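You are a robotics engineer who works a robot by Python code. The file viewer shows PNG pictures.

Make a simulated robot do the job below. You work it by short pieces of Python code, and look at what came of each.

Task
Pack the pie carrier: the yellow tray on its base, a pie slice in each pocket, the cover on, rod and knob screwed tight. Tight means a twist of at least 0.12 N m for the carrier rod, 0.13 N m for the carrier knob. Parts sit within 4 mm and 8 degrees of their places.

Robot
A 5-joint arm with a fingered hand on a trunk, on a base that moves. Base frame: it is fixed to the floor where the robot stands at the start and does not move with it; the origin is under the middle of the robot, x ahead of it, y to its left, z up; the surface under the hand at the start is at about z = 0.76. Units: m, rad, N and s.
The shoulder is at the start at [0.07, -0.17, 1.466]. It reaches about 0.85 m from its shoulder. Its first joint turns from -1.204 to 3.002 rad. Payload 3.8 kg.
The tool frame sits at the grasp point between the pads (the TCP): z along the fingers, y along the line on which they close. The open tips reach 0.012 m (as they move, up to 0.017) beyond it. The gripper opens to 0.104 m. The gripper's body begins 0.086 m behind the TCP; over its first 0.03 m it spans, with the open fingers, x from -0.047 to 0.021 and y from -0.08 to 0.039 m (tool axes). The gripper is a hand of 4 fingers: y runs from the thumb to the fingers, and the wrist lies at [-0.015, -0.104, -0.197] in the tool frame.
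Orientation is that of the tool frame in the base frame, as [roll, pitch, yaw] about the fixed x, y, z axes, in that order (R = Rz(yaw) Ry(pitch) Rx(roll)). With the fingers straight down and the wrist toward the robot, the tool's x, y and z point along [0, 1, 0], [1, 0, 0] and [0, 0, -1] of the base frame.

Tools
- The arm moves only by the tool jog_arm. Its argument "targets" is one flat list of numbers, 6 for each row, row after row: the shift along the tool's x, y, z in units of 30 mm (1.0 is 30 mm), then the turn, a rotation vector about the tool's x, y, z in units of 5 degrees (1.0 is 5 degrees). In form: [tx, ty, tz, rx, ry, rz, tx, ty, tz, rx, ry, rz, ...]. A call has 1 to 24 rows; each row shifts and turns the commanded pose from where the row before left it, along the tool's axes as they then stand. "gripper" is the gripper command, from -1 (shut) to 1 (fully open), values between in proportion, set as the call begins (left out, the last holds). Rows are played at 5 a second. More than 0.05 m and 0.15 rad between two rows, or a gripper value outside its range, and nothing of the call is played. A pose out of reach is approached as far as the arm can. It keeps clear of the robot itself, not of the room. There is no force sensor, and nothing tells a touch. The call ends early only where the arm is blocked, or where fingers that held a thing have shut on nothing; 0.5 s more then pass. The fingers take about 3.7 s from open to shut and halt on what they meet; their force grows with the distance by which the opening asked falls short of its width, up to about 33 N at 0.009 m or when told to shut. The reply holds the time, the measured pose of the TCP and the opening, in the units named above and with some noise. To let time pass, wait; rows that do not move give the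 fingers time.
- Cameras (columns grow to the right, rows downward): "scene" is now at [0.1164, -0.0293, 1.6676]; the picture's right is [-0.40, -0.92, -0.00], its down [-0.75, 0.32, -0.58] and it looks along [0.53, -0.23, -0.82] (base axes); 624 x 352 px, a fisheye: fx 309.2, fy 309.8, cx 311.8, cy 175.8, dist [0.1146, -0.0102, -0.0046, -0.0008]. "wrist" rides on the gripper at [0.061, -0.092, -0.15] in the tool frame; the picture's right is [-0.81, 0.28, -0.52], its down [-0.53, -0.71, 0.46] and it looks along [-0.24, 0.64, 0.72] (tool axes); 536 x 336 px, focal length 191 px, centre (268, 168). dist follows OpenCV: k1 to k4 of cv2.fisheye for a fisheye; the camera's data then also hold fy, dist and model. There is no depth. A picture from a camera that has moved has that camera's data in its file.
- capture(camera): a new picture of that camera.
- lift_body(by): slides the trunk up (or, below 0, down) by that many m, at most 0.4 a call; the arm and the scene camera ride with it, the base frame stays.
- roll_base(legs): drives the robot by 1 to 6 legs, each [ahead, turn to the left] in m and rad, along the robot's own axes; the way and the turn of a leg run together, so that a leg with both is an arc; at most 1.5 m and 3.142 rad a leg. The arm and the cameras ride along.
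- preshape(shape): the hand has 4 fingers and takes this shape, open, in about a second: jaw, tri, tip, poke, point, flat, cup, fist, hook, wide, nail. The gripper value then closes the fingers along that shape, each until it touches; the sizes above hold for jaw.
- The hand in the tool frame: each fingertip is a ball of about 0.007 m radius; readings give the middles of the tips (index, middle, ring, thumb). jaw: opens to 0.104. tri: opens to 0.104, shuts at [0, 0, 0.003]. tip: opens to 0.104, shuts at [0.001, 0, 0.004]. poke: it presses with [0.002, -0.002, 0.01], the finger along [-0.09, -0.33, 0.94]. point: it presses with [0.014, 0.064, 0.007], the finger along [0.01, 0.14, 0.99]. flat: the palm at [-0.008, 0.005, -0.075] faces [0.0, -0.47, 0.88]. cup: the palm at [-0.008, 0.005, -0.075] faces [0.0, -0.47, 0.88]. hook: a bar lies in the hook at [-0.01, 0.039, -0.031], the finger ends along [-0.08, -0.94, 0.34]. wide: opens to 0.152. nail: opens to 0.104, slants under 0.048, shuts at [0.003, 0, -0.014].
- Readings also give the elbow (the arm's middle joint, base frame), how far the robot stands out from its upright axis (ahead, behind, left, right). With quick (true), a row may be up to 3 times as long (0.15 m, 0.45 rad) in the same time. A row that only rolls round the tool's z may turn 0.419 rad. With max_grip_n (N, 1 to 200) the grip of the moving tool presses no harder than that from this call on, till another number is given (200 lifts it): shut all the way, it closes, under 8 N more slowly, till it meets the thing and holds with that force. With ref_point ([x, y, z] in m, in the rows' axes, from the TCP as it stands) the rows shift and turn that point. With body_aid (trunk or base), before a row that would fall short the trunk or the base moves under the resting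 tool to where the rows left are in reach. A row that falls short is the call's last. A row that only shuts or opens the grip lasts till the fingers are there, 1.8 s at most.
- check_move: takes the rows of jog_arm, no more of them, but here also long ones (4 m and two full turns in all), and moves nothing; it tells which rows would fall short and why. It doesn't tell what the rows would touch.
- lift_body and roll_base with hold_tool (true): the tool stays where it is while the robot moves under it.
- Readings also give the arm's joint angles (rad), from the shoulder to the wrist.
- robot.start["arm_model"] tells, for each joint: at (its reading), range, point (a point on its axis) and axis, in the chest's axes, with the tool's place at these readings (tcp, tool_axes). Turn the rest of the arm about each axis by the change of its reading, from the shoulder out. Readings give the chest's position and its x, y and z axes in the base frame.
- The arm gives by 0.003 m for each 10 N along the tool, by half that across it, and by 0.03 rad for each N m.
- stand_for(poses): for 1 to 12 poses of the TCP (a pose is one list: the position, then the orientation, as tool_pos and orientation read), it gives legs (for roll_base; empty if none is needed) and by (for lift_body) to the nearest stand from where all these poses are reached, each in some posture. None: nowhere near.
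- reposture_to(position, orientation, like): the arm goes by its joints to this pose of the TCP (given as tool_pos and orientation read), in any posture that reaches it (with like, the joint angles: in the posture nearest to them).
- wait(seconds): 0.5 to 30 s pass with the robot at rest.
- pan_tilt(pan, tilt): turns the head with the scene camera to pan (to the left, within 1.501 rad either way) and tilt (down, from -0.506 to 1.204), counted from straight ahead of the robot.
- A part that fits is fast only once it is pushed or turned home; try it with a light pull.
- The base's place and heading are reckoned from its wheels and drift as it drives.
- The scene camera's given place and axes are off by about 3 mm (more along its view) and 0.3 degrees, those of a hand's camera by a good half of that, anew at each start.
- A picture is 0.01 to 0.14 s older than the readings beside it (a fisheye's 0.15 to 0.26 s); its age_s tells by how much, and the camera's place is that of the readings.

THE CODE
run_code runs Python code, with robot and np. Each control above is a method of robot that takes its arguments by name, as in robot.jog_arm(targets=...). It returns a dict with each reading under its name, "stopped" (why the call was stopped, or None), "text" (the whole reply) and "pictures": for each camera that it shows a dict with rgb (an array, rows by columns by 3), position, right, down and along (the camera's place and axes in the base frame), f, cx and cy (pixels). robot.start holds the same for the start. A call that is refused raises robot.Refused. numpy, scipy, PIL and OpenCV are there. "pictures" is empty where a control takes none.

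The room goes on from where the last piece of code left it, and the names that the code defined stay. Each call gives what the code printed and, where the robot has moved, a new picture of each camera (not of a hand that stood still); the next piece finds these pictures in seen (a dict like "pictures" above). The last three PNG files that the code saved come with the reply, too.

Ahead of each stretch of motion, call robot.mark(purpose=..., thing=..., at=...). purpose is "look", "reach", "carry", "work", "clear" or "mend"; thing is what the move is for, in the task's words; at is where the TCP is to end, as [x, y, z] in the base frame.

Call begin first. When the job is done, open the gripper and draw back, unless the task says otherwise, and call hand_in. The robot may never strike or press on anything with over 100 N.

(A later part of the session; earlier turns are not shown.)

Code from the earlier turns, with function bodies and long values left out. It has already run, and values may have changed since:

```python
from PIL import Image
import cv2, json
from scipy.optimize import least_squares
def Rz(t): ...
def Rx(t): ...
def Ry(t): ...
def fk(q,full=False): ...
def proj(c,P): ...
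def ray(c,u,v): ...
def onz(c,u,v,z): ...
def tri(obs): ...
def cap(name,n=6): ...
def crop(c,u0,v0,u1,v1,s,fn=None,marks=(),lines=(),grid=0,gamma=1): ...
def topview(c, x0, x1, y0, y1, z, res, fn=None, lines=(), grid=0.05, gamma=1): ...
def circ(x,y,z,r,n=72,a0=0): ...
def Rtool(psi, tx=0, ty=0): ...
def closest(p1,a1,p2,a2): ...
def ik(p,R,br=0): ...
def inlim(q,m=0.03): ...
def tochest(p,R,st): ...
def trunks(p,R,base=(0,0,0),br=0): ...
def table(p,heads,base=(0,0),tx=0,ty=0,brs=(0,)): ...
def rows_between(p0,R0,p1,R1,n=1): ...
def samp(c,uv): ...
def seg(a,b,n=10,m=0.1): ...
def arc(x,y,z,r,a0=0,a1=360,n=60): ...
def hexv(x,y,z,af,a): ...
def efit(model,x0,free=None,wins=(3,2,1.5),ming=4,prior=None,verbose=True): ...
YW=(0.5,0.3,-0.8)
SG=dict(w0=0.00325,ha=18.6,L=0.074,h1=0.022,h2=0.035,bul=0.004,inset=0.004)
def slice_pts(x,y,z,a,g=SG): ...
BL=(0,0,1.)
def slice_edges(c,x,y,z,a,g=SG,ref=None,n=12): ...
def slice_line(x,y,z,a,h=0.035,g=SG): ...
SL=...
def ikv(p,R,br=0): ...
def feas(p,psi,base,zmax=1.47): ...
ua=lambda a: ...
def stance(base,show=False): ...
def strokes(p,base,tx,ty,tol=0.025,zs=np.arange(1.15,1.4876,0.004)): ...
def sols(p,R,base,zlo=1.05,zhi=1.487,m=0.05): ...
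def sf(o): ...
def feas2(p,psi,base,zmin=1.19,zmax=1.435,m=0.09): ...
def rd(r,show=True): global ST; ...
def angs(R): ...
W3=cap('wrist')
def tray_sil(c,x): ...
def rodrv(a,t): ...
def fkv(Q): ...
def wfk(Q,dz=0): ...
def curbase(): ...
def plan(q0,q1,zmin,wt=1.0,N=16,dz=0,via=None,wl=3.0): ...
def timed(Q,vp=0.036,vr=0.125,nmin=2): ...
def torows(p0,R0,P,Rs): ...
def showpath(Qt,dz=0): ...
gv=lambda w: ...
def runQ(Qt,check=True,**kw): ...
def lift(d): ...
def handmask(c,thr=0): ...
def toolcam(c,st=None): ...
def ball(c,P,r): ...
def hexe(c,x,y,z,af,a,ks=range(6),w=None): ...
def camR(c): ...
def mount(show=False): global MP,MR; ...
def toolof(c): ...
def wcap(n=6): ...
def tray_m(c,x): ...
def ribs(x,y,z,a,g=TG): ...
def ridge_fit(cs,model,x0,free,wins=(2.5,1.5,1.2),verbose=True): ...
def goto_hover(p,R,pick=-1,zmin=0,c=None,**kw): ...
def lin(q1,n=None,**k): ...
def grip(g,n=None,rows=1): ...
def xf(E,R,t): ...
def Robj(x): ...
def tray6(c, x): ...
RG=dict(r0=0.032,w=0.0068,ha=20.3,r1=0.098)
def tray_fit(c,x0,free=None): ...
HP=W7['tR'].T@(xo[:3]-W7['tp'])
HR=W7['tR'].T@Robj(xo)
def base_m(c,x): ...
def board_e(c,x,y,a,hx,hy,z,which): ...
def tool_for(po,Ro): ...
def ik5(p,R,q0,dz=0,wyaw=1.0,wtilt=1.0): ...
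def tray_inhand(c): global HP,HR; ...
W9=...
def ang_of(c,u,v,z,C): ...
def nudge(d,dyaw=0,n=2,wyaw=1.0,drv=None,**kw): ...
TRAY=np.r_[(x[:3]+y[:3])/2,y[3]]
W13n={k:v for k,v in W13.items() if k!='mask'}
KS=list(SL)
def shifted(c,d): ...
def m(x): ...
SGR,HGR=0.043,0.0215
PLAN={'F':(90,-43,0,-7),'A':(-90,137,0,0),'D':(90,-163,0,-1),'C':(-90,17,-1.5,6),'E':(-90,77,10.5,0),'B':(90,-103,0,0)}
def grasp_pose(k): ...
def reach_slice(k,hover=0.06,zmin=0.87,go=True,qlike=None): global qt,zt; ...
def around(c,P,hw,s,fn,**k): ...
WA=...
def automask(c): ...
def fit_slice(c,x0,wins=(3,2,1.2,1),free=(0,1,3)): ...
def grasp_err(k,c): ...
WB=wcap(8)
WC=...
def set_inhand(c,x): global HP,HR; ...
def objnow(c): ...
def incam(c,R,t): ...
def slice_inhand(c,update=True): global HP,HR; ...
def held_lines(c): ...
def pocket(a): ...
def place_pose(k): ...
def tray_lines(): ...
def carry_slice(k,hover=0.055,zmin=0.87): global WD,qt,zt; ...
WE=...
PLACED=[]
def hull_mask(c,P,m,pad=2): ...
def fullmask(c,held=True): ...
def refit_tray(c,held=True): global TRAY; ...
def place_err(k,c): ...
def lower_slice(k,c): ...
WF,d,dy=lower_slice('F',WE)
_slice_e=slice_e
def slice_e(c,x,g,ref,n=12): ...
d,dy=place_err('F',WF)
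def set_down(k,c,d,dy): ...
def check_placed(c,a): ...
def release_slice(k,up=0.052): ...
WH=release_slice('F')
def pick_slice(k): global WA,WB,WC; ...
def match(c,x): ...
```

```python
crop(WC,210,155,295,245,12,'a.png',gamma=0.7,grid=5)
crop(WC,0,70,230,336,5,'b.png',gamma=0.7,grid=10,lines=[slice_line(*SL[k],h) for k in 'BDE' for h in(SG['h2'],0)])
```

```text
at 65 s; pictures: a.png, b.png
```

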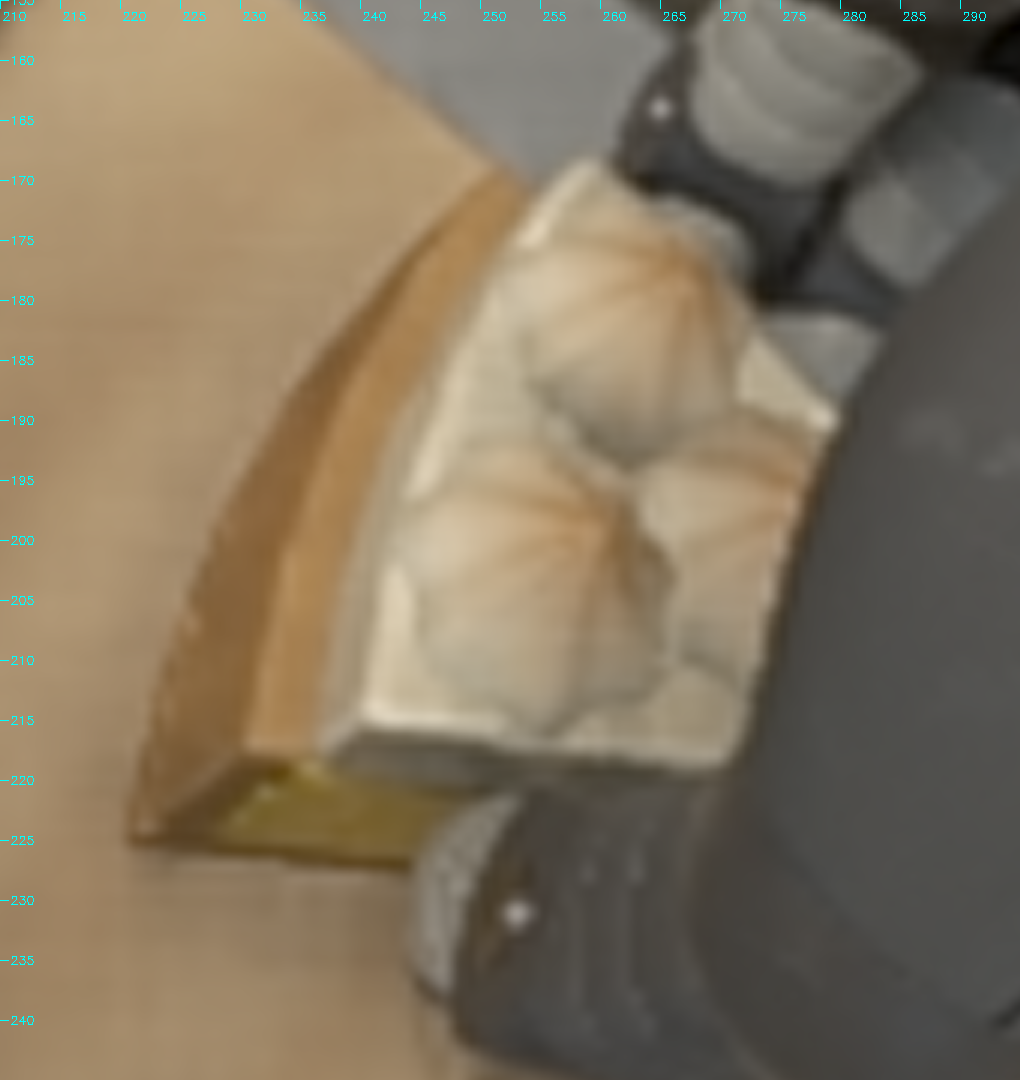

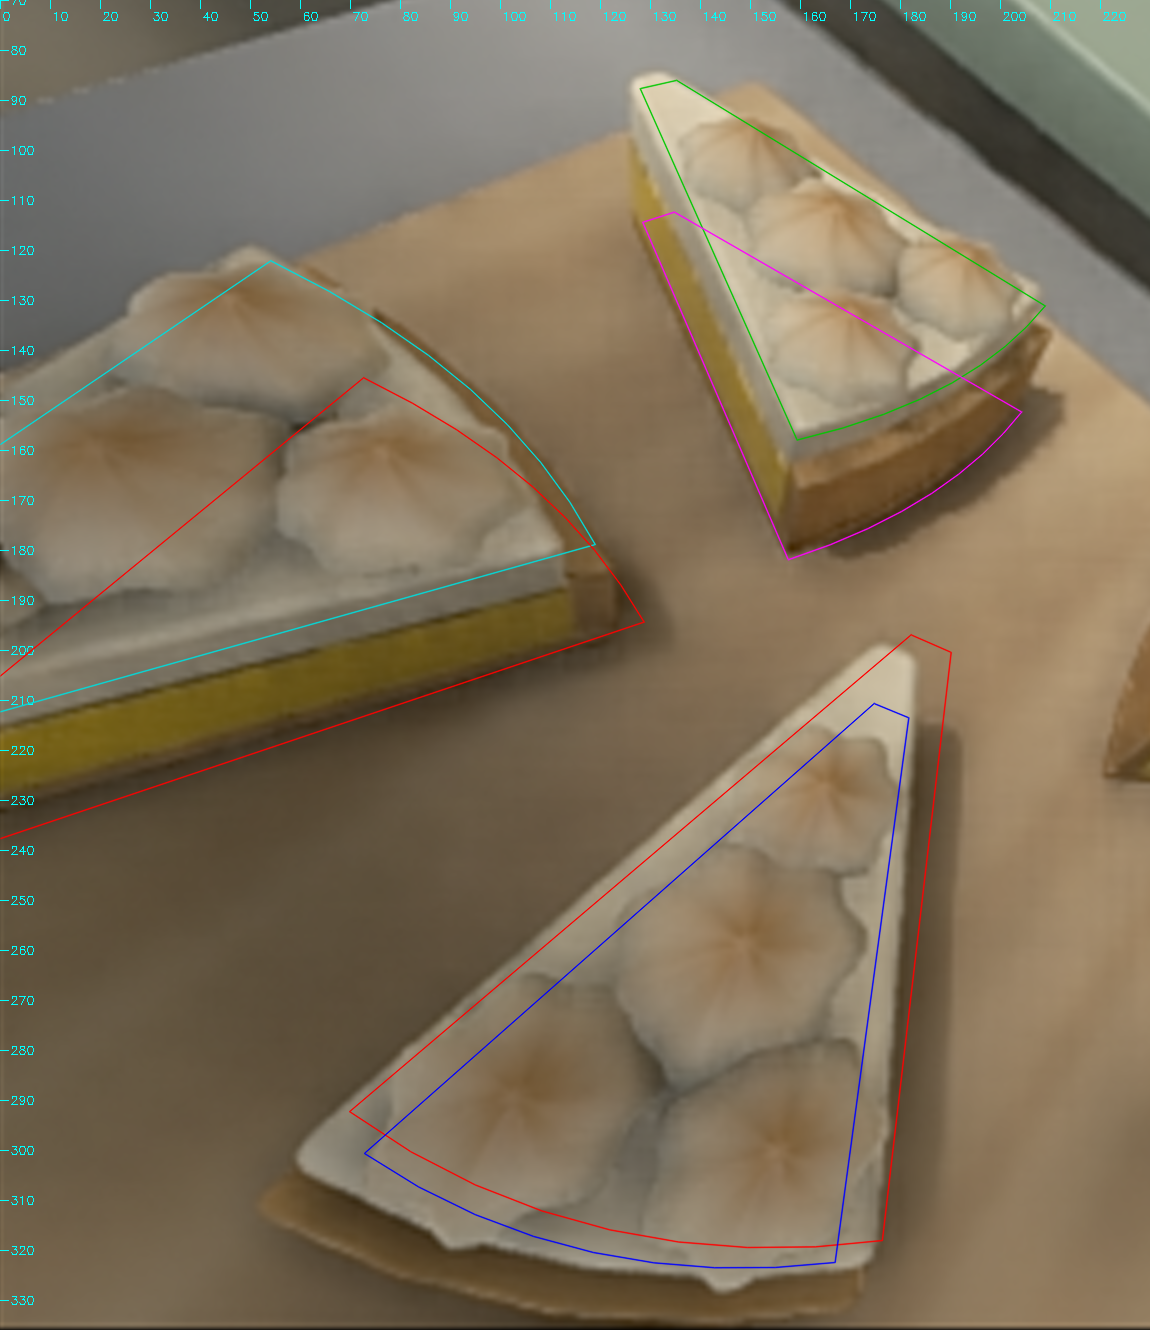

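```python
def search_slice(c,x0,r=0.006,da=6,g=None):
    g=g or SG;z=np.zeros(4);co=incam(c,Rz(np.radians(x0[3])),np.array(x0[:3]));E=slice_e(co,z,g,z,20)
    P=np.vstack([e[1][0] for e in E]);T=np.vstack([e[1][1] for e in E]);N=np.cross([0,0,1.],T);N*=np.sign((N*([SGR,0,0]-P)*[1,1,0]).sum(1))[:,None]
    w=np.concatenate([np.full(len(e[1][0]),1.5 if len(e[1][0])==10 else 1.0) for e in E])
    uv=proj(co,P);v=(uv[:,0]>3)&(uv[:,0]<532)&(uv[:,1]>3)&(uv[:,1]<332);v&=~c['mask'][np.clip(np.round(uv[:,1]).astype(int),0,335),np.clip(np.round(uv[:,0]).astype(int),0,535)];P,N,w=P[v],N[v],w[v]
    im=c['rgb'].astype(np.float32);F=np.log(im[...,2]+8)-0.5*np.log(im[...,0]+8)
    ds=np.arange(-r,r+1e-9,0.0005);D=np.stack([*np.meshgrid(ds,ds),np.zeros((len(ds),)*2)],-1).reshape(-1,1,3);best=(-1e9,)
    for a in np.arange(-da,da+.1,1.):
        Ra=Rz(np.radians(a));t=np.array([SGR,0,0])-Ra@[SGR,0,0];Pa=P@Ra.T+t;Na=N@Ra.T*0.0011
        f=lambda Q:(lambda u:cv2.remap(F,u[...,0],u[...,1],cv2.INTER_LINEAR))(proj(co,Q).astype(np.float32))
        s=(np.clip(f(Pa+Na+D)-f(Pa-Na+D),-0.1,0.35)*w).sum(1)/w.sum();i=s.argmax()
        if s[i]>best[0]:best=(s[i],t+D[i,0],a)
    return np.r_[np.array(x0[:3])+Rz(np.radians(x0[3]))@best[1],x0[3]+best[2]],best[0]
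def fit_slice(c,x0,wins=None,r=0.006,da=6):
    c['mask']=automask(c);x1,s=search_slice(c,x0,r,da);print('search',np.round(x1,4),'score %.2f'%s)
    return efit(lambda x:slice_e(c,x,SG,x1,20),x1,(0,1,3),wins=(1.2,1),prior=lambda y:np.r_[(y[:2]-x1[:2])*200,(y[3]-x1[3])*0.15])
tmp={k:fit_slice(WC,SL[k]) for k in'BDE'};tmp['A']=fit_slice(WA,np.array([0.5991,-0.0407,0.7715,171]))
GK=['w0','ha','L','h1','h2','inset','bul']
def crust(c,x,g,h):
    P=slice_line(*x,h,g)[1:10];return (c,((P[1:]+P[:-1])/2,np.diff(P,axis=0)/np.linalg.norm(np.diff(P,axis=0),axis=1)[:,None]))
def m(x):
    g=dict(zip(GK,x[13:]));o=[]
    for i,k in enumerate('BDEA'):
        y=[x[3*i],x[3*i+1],x[12],x[3*i+2]]
        for c in((WA,WC) if k!='A' else (WA,WB)):
            o+=_slice_e(c,y,g,tmp[k],16)
            if k=='B':o.append(crust(c,y,g,0.0225))
    return o
x=efit(m,np.r_[np.ravel([tmp[k][[0,1,3]] for k in'BDEA']),0.7715,[SG[k] for k in GK]],wins=(2,2,1.5,1.2,1))
g=dict(zip(GK,x[13:]));print(g)
crop(WC,0,70,230,336,4,'b.png',gamma=0.7,lines=[slice_line(x[3*i],x[3*i+1],x[12],x[3*i+2],h,g) for i in range(3) for h in(g['h2'],0)])
```

```text
search [  0.4846  -0.0638   0.7715 -89.8   ] score 0.33
fit [  0.4851  -0.0638   0.7715 -91.2321] n 39 med|r| 0.17
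search [  0.41     0.0116   0.7715 -23.1   ] score 0.23
fit [  0.41     0.0118   0.7715 -24.0564] n 51 med|r| 0.29
search [ 0.3929 -0.1134  0.7715 64.2   ] score 0.26
fit [ 0.3932 -0.1133  0.7715 64.393 ] n 28 med|r| 0.12
search [  0.5993  -0.0395   0.7715 172.    ] score 0.25
fit [  0.5992  -0.0406   0.7715 171.0038] n 36 med|r| 0.23
fit [  0.4852  -0.0661 -90.4317   0.4135   0.0052 -23.3832   0.3975  -0.114   64.8547   0.5951  -0.041  171.3776   0.7782   0.0029  20.4196   0.0702   0.0226
   0.0319   0.0048   0.0037] n 315 med|r| 0.19
{'w0': np.float64(0.0028907931575556985), 'ha': np.float64(20.41961002129037), 'L': np.float64(0.07024642279324683), 'h1': np.float64(0.022587559379758208), 'h2': np.float64(0.03191020898577318), 'inset': np.float64(0.004786119318088388), 'bul': np.float64(0.003709327438153106)}
at 65 s; pictures: b.png
```

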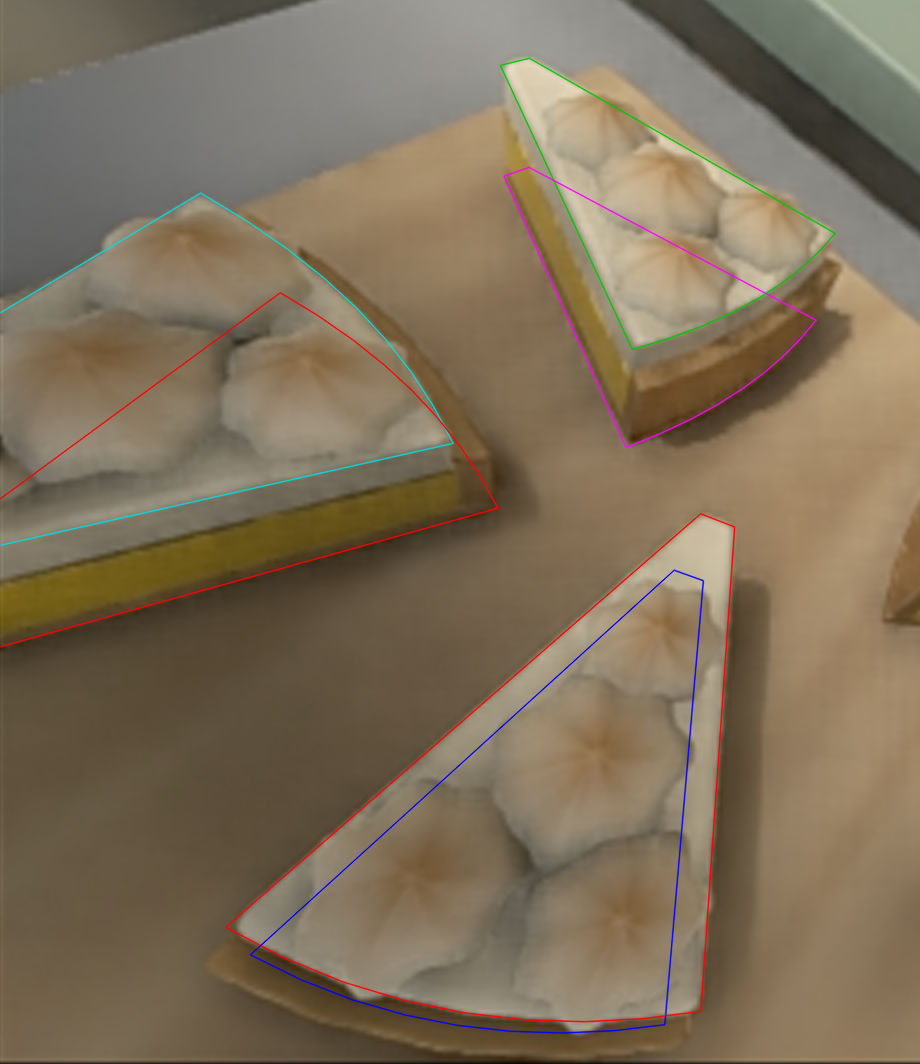

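```python
WHn={k:v for k,v in WH.items() if k!='mask'}
CS=[W3,W9,W13n,WHn,WA,WC]
vw={'A':[0,1,3,4],'B':[0,1,2,3,4,5],'C':[0,1,2,3],'D':[0,1,4,5],'E':[0,1,2,4,5],'F':[0,1,2]}
ini={k:(tmp[k] if k in tmp else SL[k]).copy() for k in KS};ini['F']=np.array([0.3593,-0.157,0.7715,-16])
def m(x):
    g=dict(zip(GK,x[19:26]));o=[];cs=[shifted(c,x[26+3*j:29+3*j]) for j,c in enumerate(CS)]
    for i,k in enumerate(KS):
        for j in vw[k]: o+=slice_e(cs[j],[x[3*i],x[3*i+1],x[18],x[3*i+2]],g,ini[k],10)
    return o
for z in(0.7715,0.777):
    x0=np.r_[np.ravel([ini[k][[0,1,3]] for k in KS]),0.7715,0.003,20,0.0715,0.0207+z-0.7715,0.032+z-0.7715,0.0048,0.0037,np.zeros(18)]
    fr=[i for i in range(44) if i not in(18,24,25)]
    x=efit(m,x0,fr,wins=(3,2.5,2,1.5,1.2),prior=lambda y:y[26:]*800,verbose=False)
    print(np.round(x[:18].reshape(6,3),4),dict(zip(GK,np.round(x[19:26],4))),np.round(x[26:]*1e3,1))
print(tri([(W3,79.5,129),(WC,151,86.3)]),tri([(W3,243,284),(W9,260.7,124)]),tri([(W3,225.5,147),(W9,197,39.5)]))
```

```text
[[  0.5976  -0.0407 171.0889]
 [  0.4854  -0.0652 -90.514 ]
 [  0.4713  -0.1912 -13.83  ]
 [  0.4118   0.0082 -23.4349]
 [  0.3967  -0.1148  66.2417]
 [  0.3595  -0.158  -16.3713]] {'w0': np.float64(0.0028), 'ha': np.float64(20.5206), 'L': np.float64(0.072), 'h1': np.float64(0.0244), 'h2': np.float64(0.0352), 'inset': np.float64(0.0048), 'bul': np.float64(0.0037)} [-0.1 -0.1  0.2 -0.2  0.4 -0.1 -0.3 -0.3 -1.1  0.2  0.8  0.1  0.2  0.   0.5  0.2 -0.4 -0.2]
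[[  0.5977  -0.0407 171.0771]
 [  0.4854  -0.0652 -90.516 ]
 [  0.4712  -0.1912 -13.8964]
 [  0.4118   0.0082 -23.4446]
 [  0.3965  -0.1147  66.0943]
 [  0.3595  -0.158  -16.4144]] {'w0': np.float64(0.0028), 'ha': np.float64(20.5229), 'L': np.float64(0.072), 'h1': np.float64(0.0244), 'h2': np.float64(0.0351), 'inset': np.float64(0.0048), 'bul': np.float64(0.0037)} [-0.1 -0.2  0.2 -0.2  0.5 -0.1 -0.3 -0.3 -1.1  0.2  0.7  0.2  0.2  0.1  0.5  0.2 -0.4 -0.2]
(array([0.4066, 0.0569, 0.7697]), [array([0.04, 0.02]), array([-0.04,  0.01])]) (array([ 0.5474, -0.2693,  0.7764]), [array([0.04, 0.01]), array([-0.04,  0.  ])]) (array([ 0.6334, -0.0141,  0.7705]), [array([-0.25, -0.09]), array([0.28, 0.04])])
at 65 s; pictures: none, as the robot has not moved
```

```python
SG.update(w0=0.0028,ha=20.4,L=0.072,h1=0.0229,h2=0.0337,inset=0.0048,bul=0.0037)
for i,k in enumerate(KS): SL[k]=np.array([x[3*i],x[3*i+1],0.773,x[3*i+2]])
HGR=0.0205
def corner_fit(c,x0,obs,free):
    x0=np.r_[x0[:4],0,0]
    def res(z):
        x=x0.copy();x[free]=z;f,_,_=slice_pts(0,0,0,0);return np.concatenate([proj(c,Robj(x)@f(*o[0])+x[:3])-o[1] for o in obs])
    o=least_squares(res,x0[free],x_scale='jac');x=x0.copy();x[free]=o.x;print('corners',np.round(x,4),np.round(o.fun,1));return x
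Lc=SG['L']-SG['inset']
obs=[((SG['L'],1,0),(220.5,225.2)),((SG['L'],1,0.0235),(230,217.8)),((Lc,1,SG['h2']),(239.5,215.3)),((SG['L'],-1,0.0235),(251.5,168.5)),((Lc,-1,SG['h2']),(258.8,167.5))]
xa=corner_fit(WC,SL['A'],obs,[0,1,3]);xb_=fit_slice(WC,SL['A']);fit_slice(WB,SL['A'])
crop(WC,210,155,295,245,9,'a.png',gamma=0.7,lines=[slice_line(*xb_,h) for h in(SG['h2'],0,0.0229)])
```

```text
corners [  0.5965  -0.0403   0.773  173.228    0.       0.    ] [-0.5 -0.  -0.4  0.2  0.7 -0.1 -0.4  0.   0.5 -0.2]
search [  0.5971  -0.0408   0.773  172.0771] score 0.35
fit [  0.5971  -0.0402   0.773  173.209 ] n 13 med|r| 0.13
search [  0.5957  -0.0401   0.773  170.0771] score 0.35
fit [  0.5957  -0.0392   0.773  171.4002] n 22 med|r| 0.14
at 65 s; pictures: a.png
```

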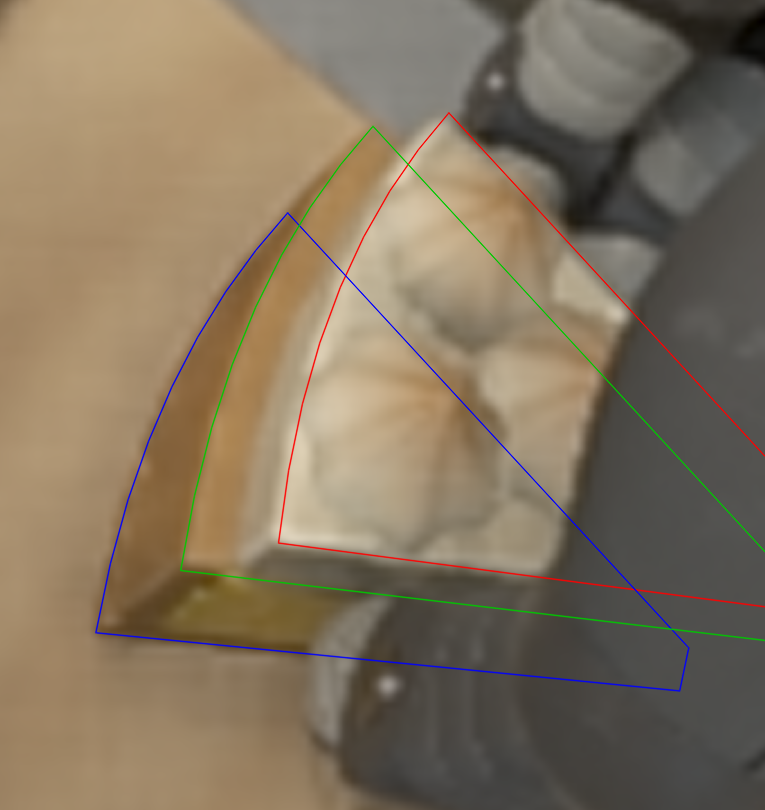

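```python
set_inhand(WC,(xa[:4]+xb_)/2)
def slice_inhand(c,update=True,gain=0.5):
    global HP,HR
    c['mask']=automask(c);co=incam(c,c['tR']@HR,c['tp']+c['tR']@HP);z=np.zeros(4)
    x1,s=search_slice(co,z,0.004,5)
    x=efit(lambda x:slice_e(co,x,SG,z,24),x1,[0,1,3],wins=(1.2,1),verbose=False,prior=lambda y:np.r_[(y[:2]-x1[:2])*200,y[3]*0.15])
    print('in-hand shift mm',np.round((x[:2]+SGR*(ua(x[3])-[1,0]))*1e3,1),'deg',round(x[3],1),'score %.2f'%s)
    if update: HP=HP+HR@x[:3]*gain;HR=HR@Rz(np.radians(x[3]*gain))
    return x
def lower_slice(k,c):
    slice_inhand(c,gain=0.33);refit_tray(c);d,dy=place_err(k,c)
    if np.linalg.norm(d[:2])>0.012: print('far off');return c,d,dy
    if np.linalg.norm(d[:2])>0.0012 or abs(dy)>1.5: nudge(np.r_[d[:2],0],dy)
    lift(d[2]+0.012);c=wcap(8);slice_inhand(c,gain=0.25);refit_tray(c);d,dy=place_err(k,c)
    crop(c,150,110,350,310,5,'a.png',gamma=0.7,lines=held_lines(c)+tray_lines());return c,d,dy
if carry_slice('A'):
    WE=wcap(8);crop(WE,100,60,420,336,4,'b.png',gamma=0.7,lines=held_lines(WE)+tray_lines())
```

```text
1.421 [-1.    0.75  1.26  0.42  0.67]
t 68.3 stop None | p [ 0.5569 -0.0349  1.0913] psi,tx,ty [82.29 -0.38  0.52] w 0.0331 | q [-0.913  1.888  1.773  0.25   1.295] | chest [-0.0007  0.0006  1.4758] base [0.0001, -0.0038, 0.694] | fk-p mm [-2.3  0.8 -0.4]
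tool (cam) [ 0.5562 -0.0348  1.0908] [82.21 -0.5   0.46]
in-hand shift mm [ 0.  -0.1] deg 0.1 score 0.35
16 z [1.083 1.067 1.049 1.031 1.014 0.998 0.982 0.967 0.952 0.937 0.922 0.907 0.891 0.875 0.863 0.856] tilt [0. 0. 0. 0. 0. 0. 0. 0. 0. 0. 1. 1. 1. 0. 0. 0.]
t 72.0 stop None | p [ 0.3305 -0.3159  0.8549] psi,tx,ty [45.85 -0.32  0.4 ] w 0.0329 | q [-0.997  0.756  1.264  0.408  0.672] | chest [-0.0005  0.0005  1.4762] base [0.0001, -0.0038, 0.694] | fk-p mm [-0.1  2.5  1.2]
{"joints allow a turn about the tool's z of": [0.0, 0.0]}
q err [-0.0008 -0.0008  0.0069 -0.0121  0.0006]
tool (cam) [ 0.3318 -0.3135  0.8559] [45.93 -0.33  0.33]
at 72 s; pictures: scene, wrist, b.png
```

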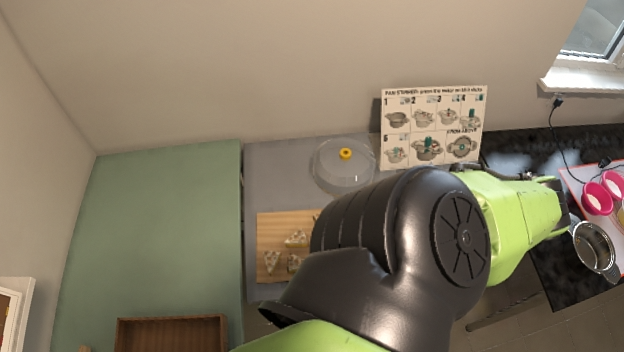

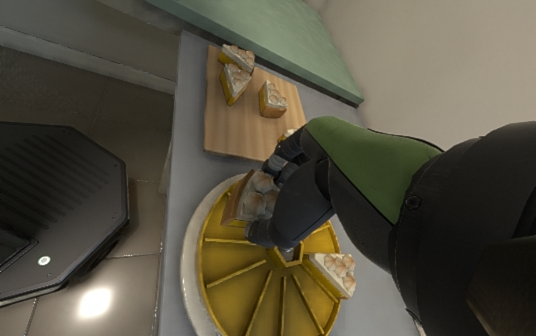

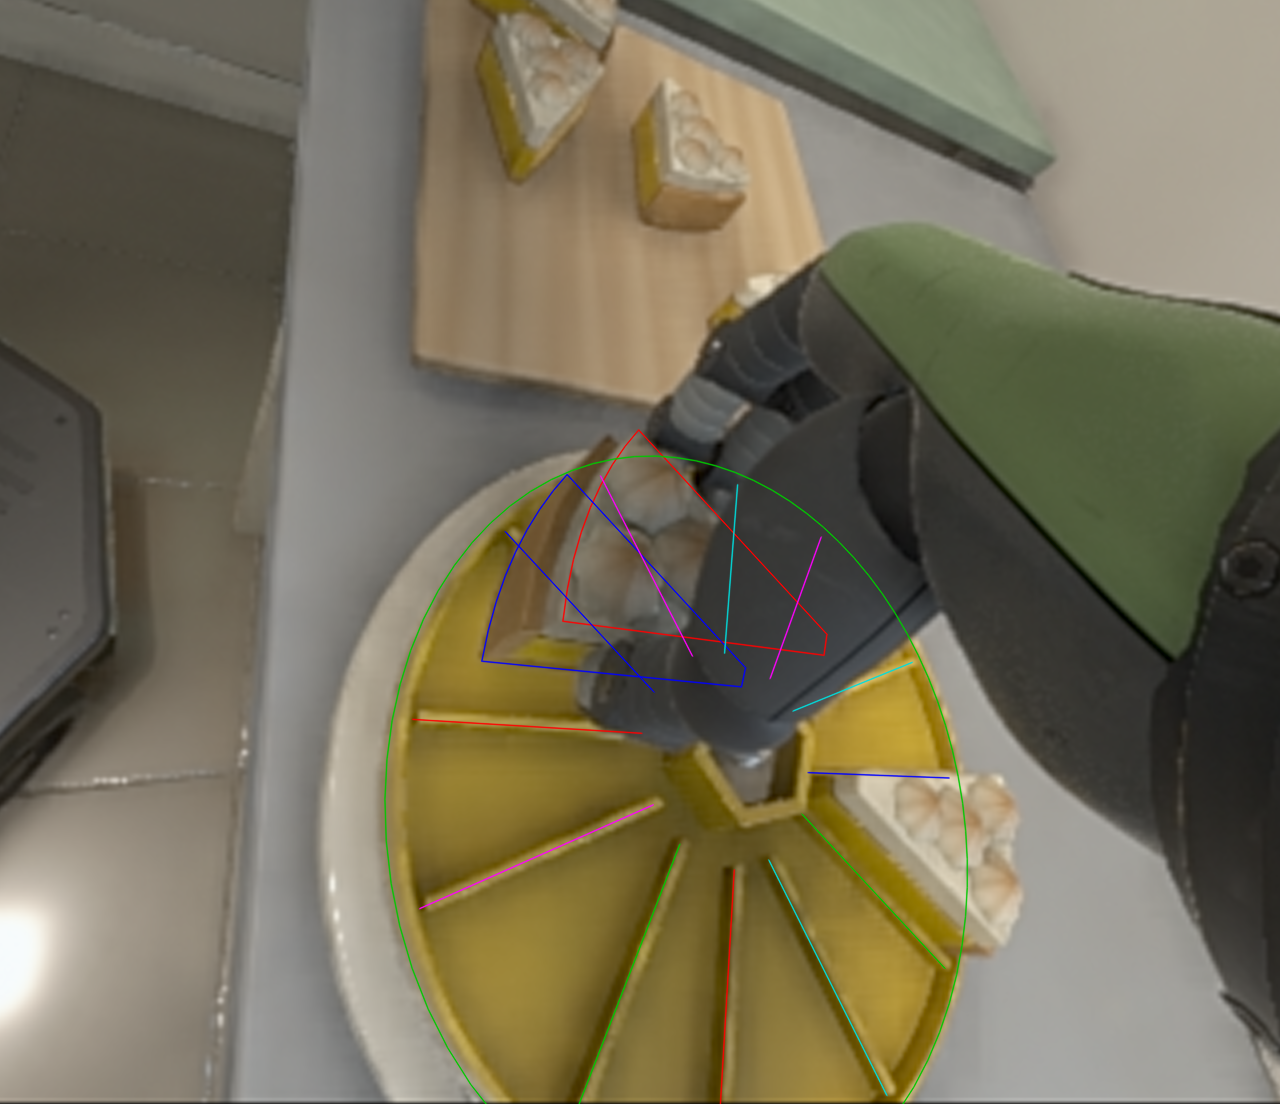

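```python
def tray6(c,x):
    P,T=arc(0,0,0.010,0.108,n=150);cl=Rz(-np.radians(TRAY[3]))@(c['position']-TRAY[:3])
    vis=((cl-P)[:,:2]*P[:,:2]).sum(1)>0;P[vis,2]=0.0005
    return xf([(c,(P,T),YW)]+hexe(c,0,0,0.023,0.0338,0),Robj(x),x[:3])
WF,d,dy=lower_slice('A',WE)
```

```text
in-hand shift mm [ 0.  -0.2] deg 0.3 score 0.35
fit [ 0.3845 -0.3645  0.7771 46.8956  0.      0.    ] n 59 med|r| 0.21
ridge [ 0.3836 -0.3646  0.7771 46.9572  0.      0.    ] 51 med 0.20
place: to go mm [  1.5  -0.7 -55.3] yaw 0.1 tilt [-0.2  0.1]
t 73.2 stop None | p [ 0.3331 -0.3161  0.8578] psi,tx,ty [45.85 -0.32  0.4 ] w 0.033 | q [-0.998  0.763  1.26   0.412  0.677] | chest [-0.0006  0.0005  1.4762] base [0.0001, -0.0038, 0.694] | fk-p mm [-0.8  0.6 -0.5]
{"joints allow a turn about the tool's z of": [0.0, 0.0]}
q err [-0.0034  0.0054  0.0001  0.0018  0.0042]
t 74.4 stop None | p [ 0.3337 -0.3169  0.8137] psi,tx,ty [46.02 -0.32  0.29] w 0.0327 | q [-0.997  0.761  1.258  0.414  0.675] | chest [-0.0006  0.0002  1.4334] base [0.0001, -0.0038, 0.694] | fk-p mm [-1.7  0.9  0.5]
tool (cam) [ 0.3331 -0.3158  0.8141] [45.97 -0.34  0.3 ]
in-hand shift mm [0.1 0.1] deg 0.3 score 0.35
fit [ 0.3823 -0.3652  0.7783 46.9572  0.      0.    ] n 61 med|r| 0.11
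ridge [ 0.3815 -0.3653  0.7783 47.2255  0.      0.    ] 51 med 0.20
place: to go mm [ -2.3   0.6 -12.4] yaw 0.2 tilt [-0.3  0. ]
at 74 s; pictures: scene, wrist, a.png
```

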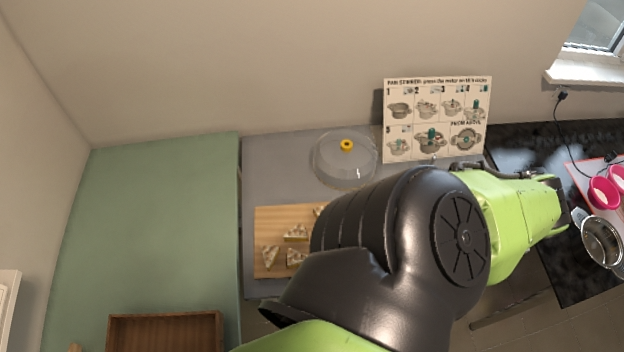

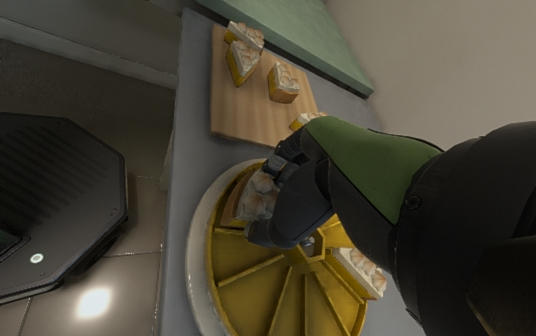

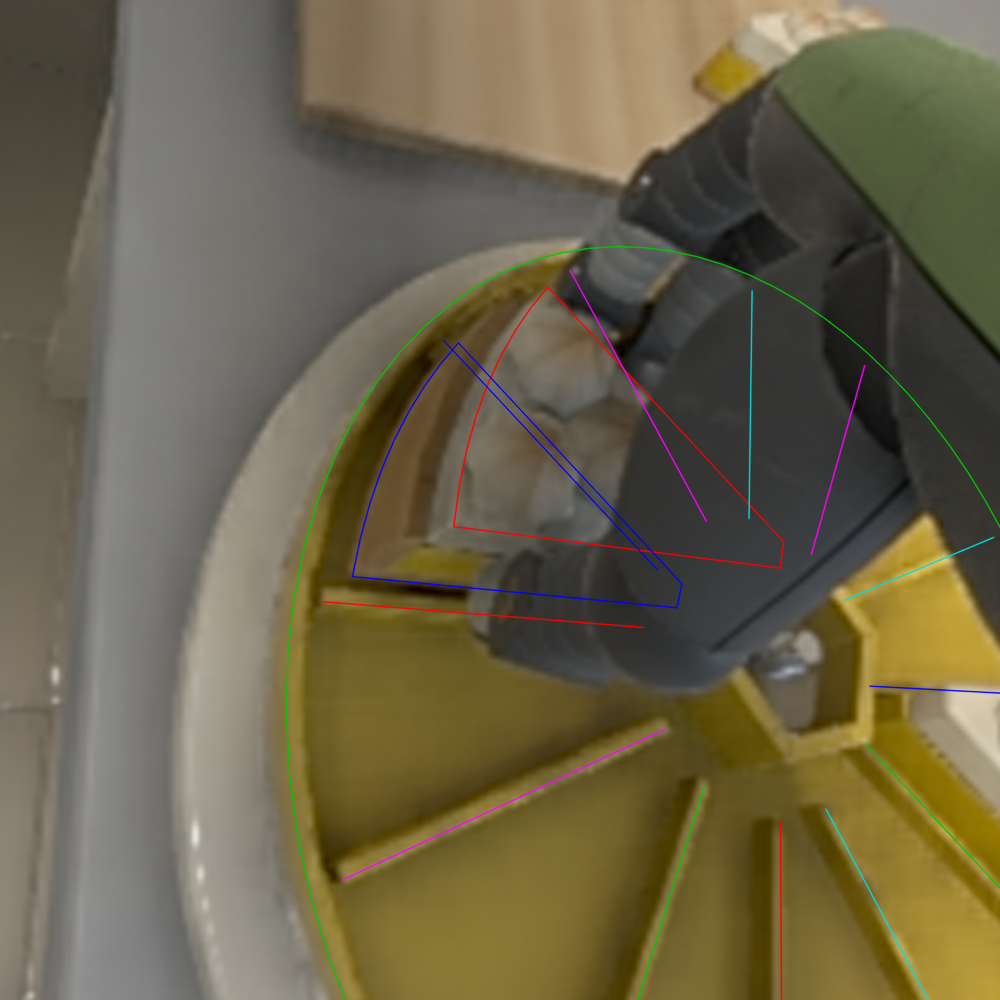

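```python
def refit_tray(c,held=True):
    global TRAY
    c['mask']=fullmask(c,held);x=np.r_[TRAY[:2],0.7777,TRAY[3],0,0]
    x=efit(lambda x:tray6(c,x),x,[0,1],wins=(5,3,2,1,1),verbose=False)
    y=ridge_fit([c],lambda y:[seg(*r,12) for r in ribs(y[0],y[1],y[2]+0.010,y[3],RG)],x,[0,1,3],wins=(3,2,2),verbose=False)
    x[3]=y[3];x=efit(lambda x:tray6(c,x),x,[0,1,2],wins=(1.5,1),prior=lambda v:np.r_[(v[2]-0.7777)*900,(v[:2]-y[:2])*600],verbose=False)
    TRAY=np.r_[(x[:3]+y[:3])/2,y[3]];print('tray',np.round(x[:3],4),np.round(y[:4],4))
WG=set_down('A',WF,d,dy);Image.open('a.png').save('b.png')
```

```text
t 75.5 stop None | p [ 0.3302 -0.3146  0.8136] psi,tx,ty [46.36 -0.38  0.17] w 0.0331 | q [-0.998  0.757  1.262  0.415  0.665] | chest [-0.0005 -0.      1.4334] base [0.0001, -0.0038, 0.694] | fk-p mm [0.1 0.4 0.3]
{"joints allow a turn about the tool's z of": [0.0, 0.0]}
q err [ 0.0023 -0.0015  0.0001  0.001  -0.0044]
t 76.3 stop None | p [ 0.3316 -0.3151  0.8014] psi,tx,ty [46.48 -0.49  0.23] w 0.0331 | q [-1.004  0.763  1.265  0.417  0.67 ] | chest [-0.0003  0.0002  1.4172] base [0.0001, -0.0039, 0.694] | fk-p mm [-0.9 -0.2 -1.8]
tool (cam) [ 0.3308 -0.3142  0.8004] [46.45 -0.38  0.29]
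in-hand shift mm [ 0.2 -0.5] deg -0.5 score 0.35
place: to go mm [ 0.  -0.9  1.3] yaw -0.3 tilt [-0.2  0. ]
at 76 s; pictures: scene, wrist, a.png, b.png
```

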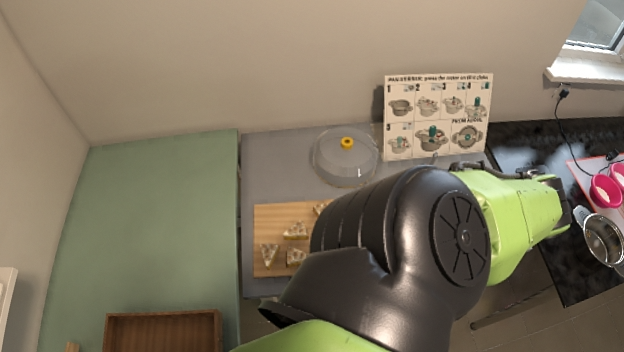

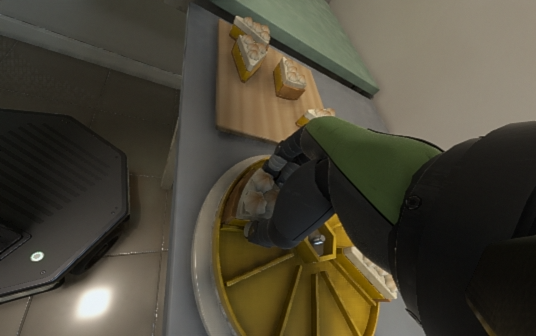

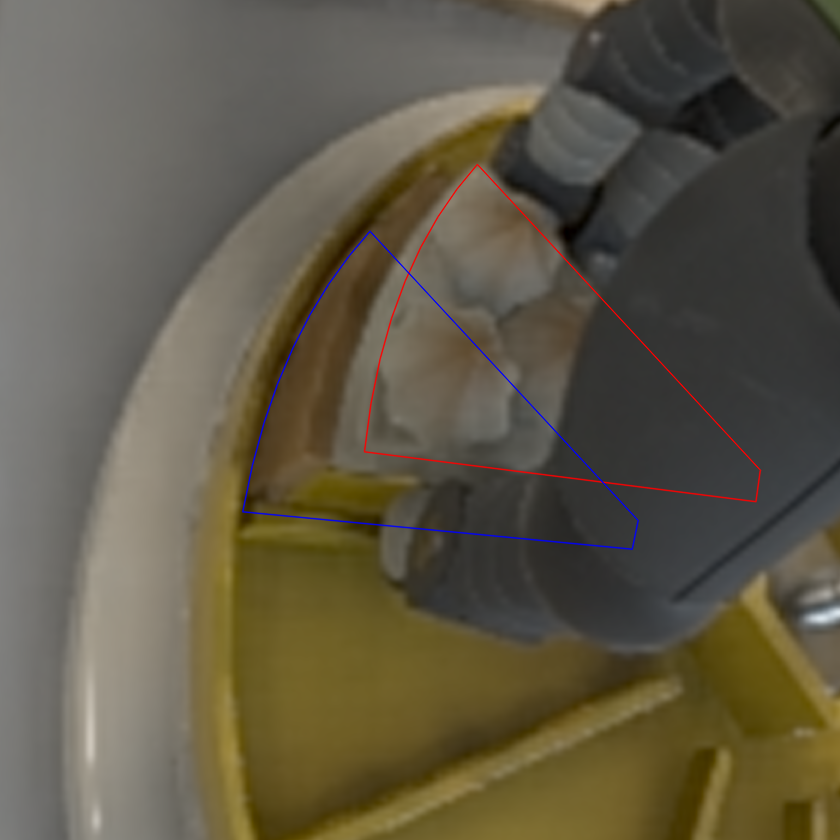

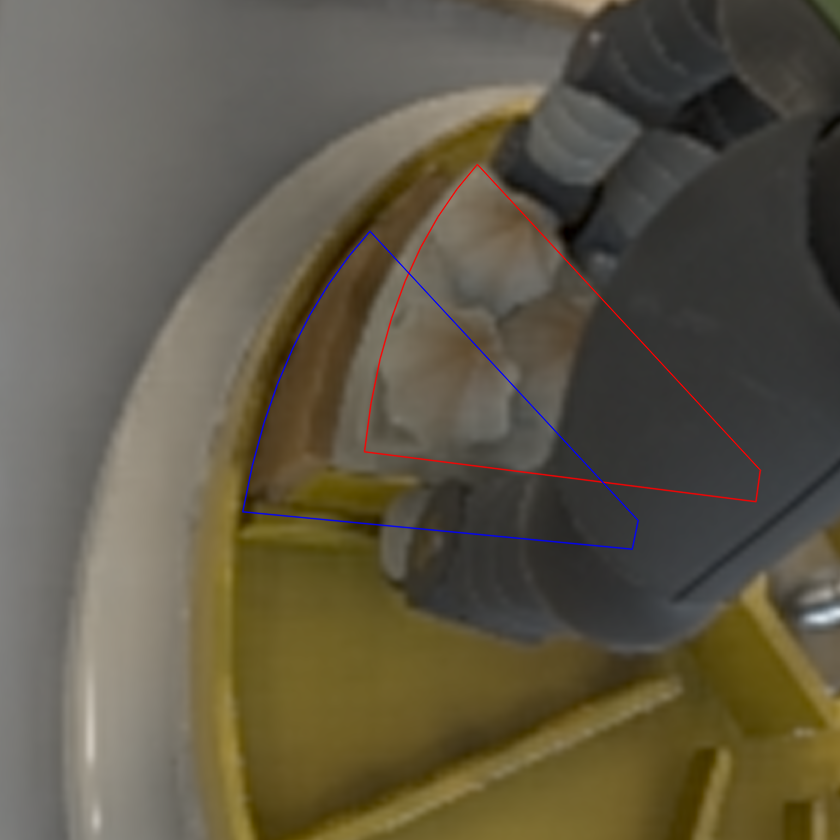

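```python
WH=release_slice('A')
if reach_slice('D'): ok=pick_slice('D')
```

```text
t 77.7 stop None | p [ 0.3306 -0.3162  0.8005] psi,tx,ty [46.36 -0.38  0.29] w 0.0574 | q [-1.002  0.759  1.264  0.415  0.668] | chest [ 0.0003 -0.0012  1.4187] base [0.0001, -0.0038, 0.694] | fk-p mm [-0.4  0.  -0.7]
{"joints allow a turn about the tool's z of": [0.0, 0.0]}
tips [[0.0083, 0.0347, 0.0039], [-0.009, 0.0353, 0.0023], [-0.0249, -0.0072, -0.0556], [-0.0003, -0.0365, 0.0034]]
t 79.0 stop None | p [ 0.332  -0.3153  0.8527] psi,tx,ty [46.48 -0.32  0.4 ] w 0.0573 | q [-1.004  0.763  1.267  0.414  0.67 ] | chest [ 0.0009 -0.0007  1.4701] base [0.0001, -0.0039, 0.694] | fk-p mm [-0.5 -0.2 -0.7]
tool (cam) [ 0.3312 -0.3154  0.8539] [46.43 -0.3   0.4 ]
tray [ 0.3847 -0.3657  0.7789] [ 0.3843 -0.3663  0.7777 46.9822]
search [  0.3606  -0.3447   0.7813 135.9822] score 0.35
fit [  0.3604  -0.3439   0.7813 137.6978] n 33 med|r| 0.13
pocket 137 slice off: out,side mm [2.1 0.8] deg 0.7
1.190 [-0.93  1.73  2.25 -0.41  1.34]
13 z [0.86  0.875 0.893 0.91  0.927 0.944 0.961 0.98  0.999 1.021 1.044 1.064 1.074] lean [1. 2. 3. 3. 4. 4. 4. 4. 3. 2. 1. 0. 1.]
t 82.1 stop None | p [ 0.4503 -0.0098  1.073 ] psi,tx,ty [66.36 -0.15 -0.92] w 0.0597 | q [-0.93   1.716  2.25  -0.415  1.33 ] | chest [0.0005 0.0001 1.4717] base [0.0001, -0.0039, 0.694] | fk-p mm [0.5 1.3 2. ]
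{"joints allow a turn about the tool's z of": [0.0, 0.0]}
q err [ 0.0016 -0.0091  0.0005 -0.0018 -0.0076]
t 85.2 stop None | p [ 0.4515 -0.0092  0.8524] psi,tx,ty [66.37 -0.32 -1.03] w 0.0597 | q [-0.93   1.712  2.244 -0.41   1.326] | chest [-0.0002 -0.0003  1.2505] base [0.0001, -0.0038, 0.694] | fk-p mm [ 0.2 -0.7  0.6]
tool (cam) [ 0.4514 -0.0097  0.8518] [66.46 -0.25 -1.07]
search [  0.4129   0.0083   0.773  -23.4446] score 0.25
fit [  0.4126   0.008    0.773  -23.5129] n 43 med|r| 0.10
match 0.84
to go mm [  0.7   0.6 -58.3] yaw 0.0
t 86.5 stop None | p [ 0.4504 -0.0086  0.7941] psi,tx,ty [66.36 -0.21 -1.03] w 0.0597 | q [-0.93   1.714  2.248 -0.414  1.328] | chest [-0.0003 -0.0001  1.1908] base [0.0001, -0.0038, 0.694] | fk-p mm [ 0.3 -0.6 -0.2]
tool (cam) [ 0.45   -0.0082  0.7949] [66.56 -0.26 -1.03]
search [  0.4119   0.01     0.773  -21.5129] score 0.33
fit [  0.4124   0.01     0.773  -23.203 ] n 23 med|r| 0.12
to go mm [ 1.9  1.2 -1.4] yaw 0.2
match 0.96
t 88.3 stop None | p [ 0.4516 -0.0101  0.7934] psi,tx,ty [66.42 -0.21 -1.03] w 0.0345 | q [-0.932  1.712  2.246 -0.412  1.326] | chest [ 0.0001 -0.0001  1.1907] base [0.0001, -0.0038, 0.694] | fk-p mm [-0.9  0.1 -0.7]
{"joints allow a turn about the tool's z of": [0.0, 0.0]}
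tips [[0.0089, 0.02, 0.0044], [-0.0077, 0.0265, 0.0036], [-0.0246, -0.0069, -0.0604], [0.0005, -0.0256, 0.0027]]
tool (cam) [ 0.4513 -0.0086  0.7929] [66.55 -0.29 -0.97]
search [  0.411    0.0066   0.773  -22.203 ] score 0.34
fit [  0.4113   0.0065   0.773  -21.9649] n 17 med|r| 0.18
at 88 s; pictures: scene, wrist, a.png, b.png
```

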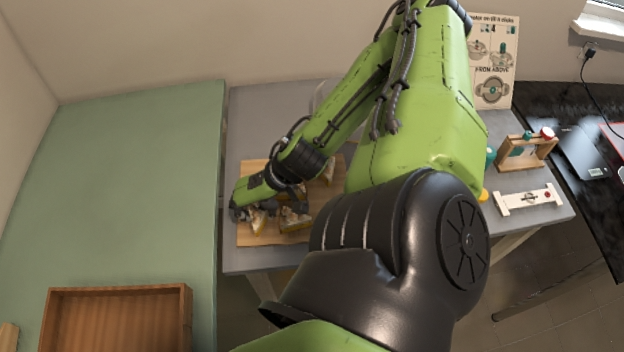

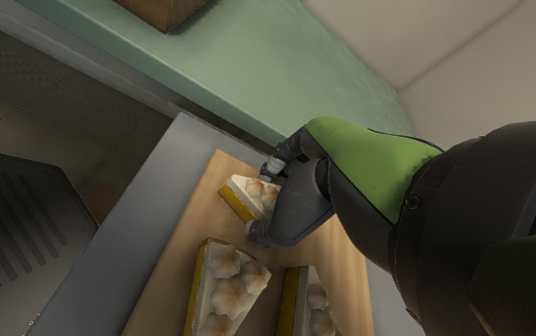

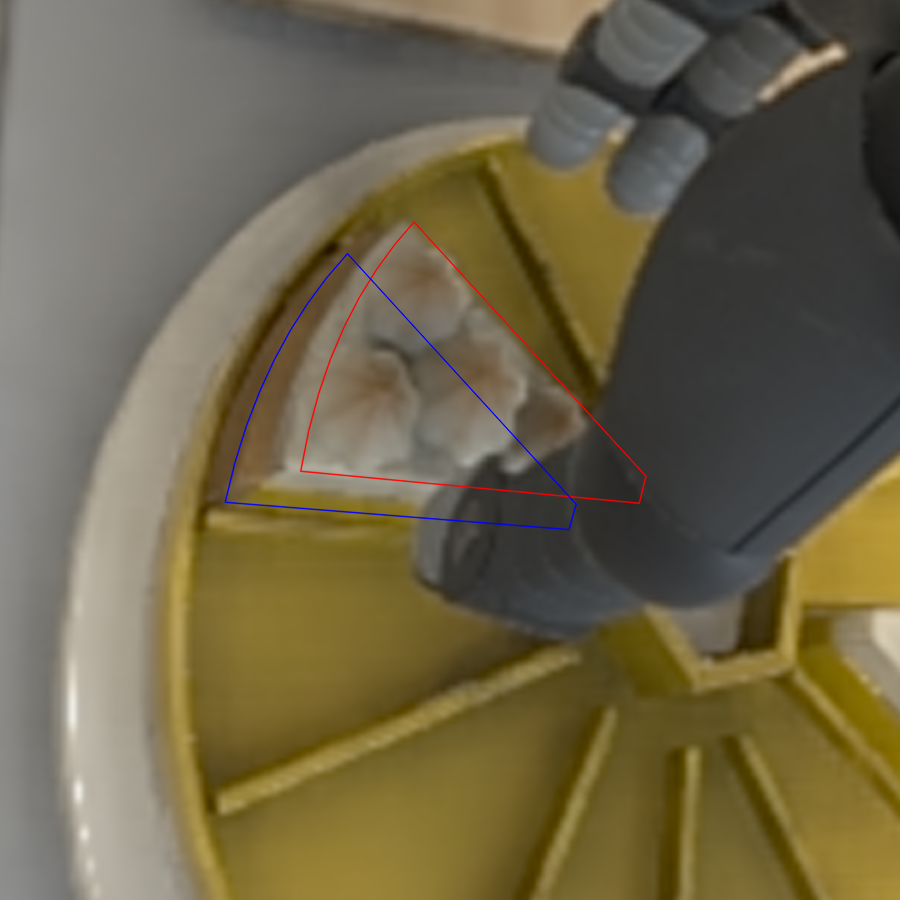

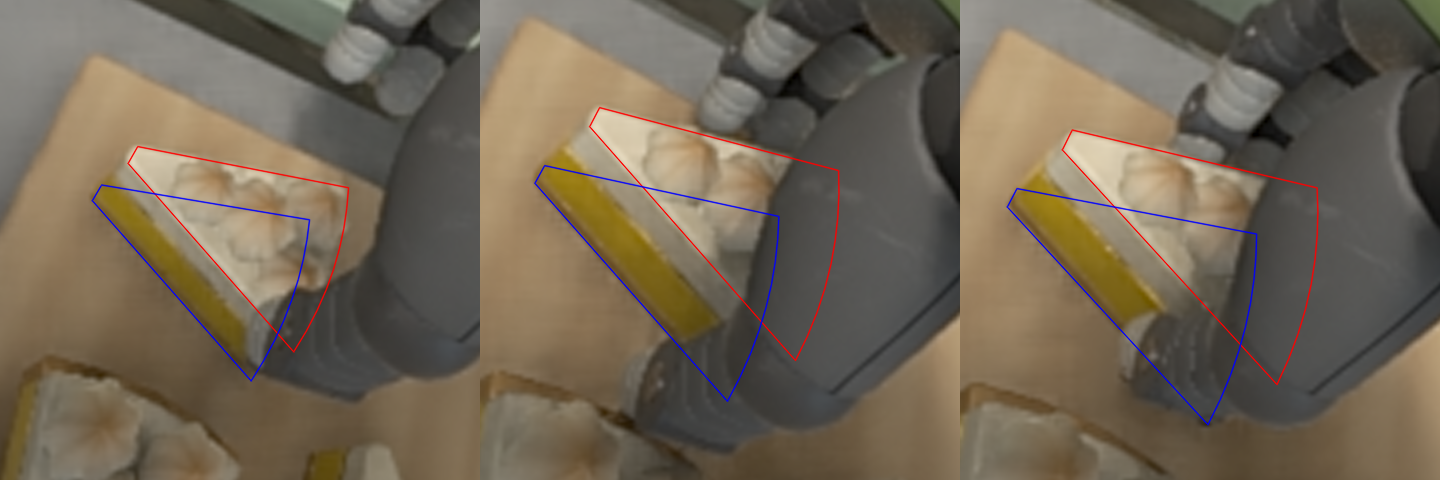

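```python
TRAY[:3]=[0.3825,-0.365,0.7777];RT=0.0302
if carry_slice('D'):
    WE=wcap(8);crop(WE,0,60,400,336,3,'b.png',gamma=0.7,lines=held_lines(WE)+tray_lines())
    WF,d,dy=lower_slice('D',WE)
```

```text
1.417 [-0.94  0.68  1.59 -1.08  2.46]
t 91.9 stop None | p [ 0.4514 -0.0108  1.0752] psi,tx,ty [66.42 -0.21 -1.03] w 0.0312 | q [-0.932  1.709  2.244 -0.408  1.323] | chest [ 0.0003 -0.0011  1.4745] base [0.0001, -0.0039, 0.694] | fk-p mm [-0.4 -0.4  1. ]
tool (cam) [ 0.4511 -0.0097  1.0765] [66.49 -0.27 -1.03]
in-hand shift mm [ 1.6 -0.4] deg 3.3 score 0.25
24 z [1.073 1.067 1.059 1.051 1.044 1.036 1.028 1.02  1.012 1.004 0.996 0.987 0.977 0.968 0.957 0.947 0.935 0.923 0.91  0.896 0.881 0.865 0.852 0.845] tilt [0. 1. 1. 1. 2. 2. 2. 2. 2. 3. 3. 3. 3. 3. 2. 2. 2. 2. 1. 1. 1. 0. 0. 0.]
t 97.1 stop None | p [ 0.3128 -0.3873  0.8435] psi,tx,ty [-76.24  -0.43  -1.03] w 0.0313 | q [-0.894  0.646  1.539 -1.079  2.44 ] | chest [ 0.0004 -0.001   1.4742] base [0.0001, -0.0038, 0.694] | fk-p mm [0.3 0.1 1.6]
{"joints allow a turn about the tool's z of": [0.0, 0.0]}
q err [-0.0001 -0.0011  0.0016 -0.0049 -0.0011]
tool (cam) [ 0.3136 -0.3871  0.8428] [-76.11  -0.47  -1.08]
in-hand shift mm [-1.7 -0.3] deg -2.3 score 0.35
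tray [ 0.3839 -0.3672  0.7764] [ 0.3836 -0.3666  0.7777 47.038 ]
place: to go mm [  1.1  -2.3 -42.8] yaw 0.8 tilt [-0.2  0.1]
t 97.9 stop None | p [ 0.3146 -0.3884  0.8446] psi,tx,ty [-75.61  -0.26  -1.09] w 0.0319 | q [-0.899  0.651  1.536 -1.066  2.436] | chest [ 0.0005 -0.0009  1.4742] base [0.0001, -0.0039, 0.694] | fk-p mm [-0.8 -0.5  0.8]
{"joints allow a turn about the tool's z of": [0.0, 0.0]}
q err [-0.0015 -0.      0.0028 -0.0009  0.0028]
t 98.9 stop None | p [ 0.313  -0.3891  0.8133] psi,tx,ty [-75.61  -0.26  -1.09] w 0.0319 | q [-0.902  0.654  1.541 -1.068  2.44 ] | chest [-0.0007  0.0004  1.4407] base [0.0001, -0.0038, 0.694] | fk-p mm [ 0.4  1.5 -0.1]
tool (cam) [ 0.3144 -0.3894  0.8136] [-75.58  -0.42  -1.08]
in-hand shift mm [-3.5 -1.7] deg -1.7 score 0.35
tray [ 0.3843 -0.3663  0.7778] [ 0.3839 -0.3665  0.7777 47.1596]
place: to go mm [ -0.   -0.4 -12.9] yaw 0.8 tilt [-0.1  0.1]
at 99 s; pictures: scene, wrist, b.png, a.png
```

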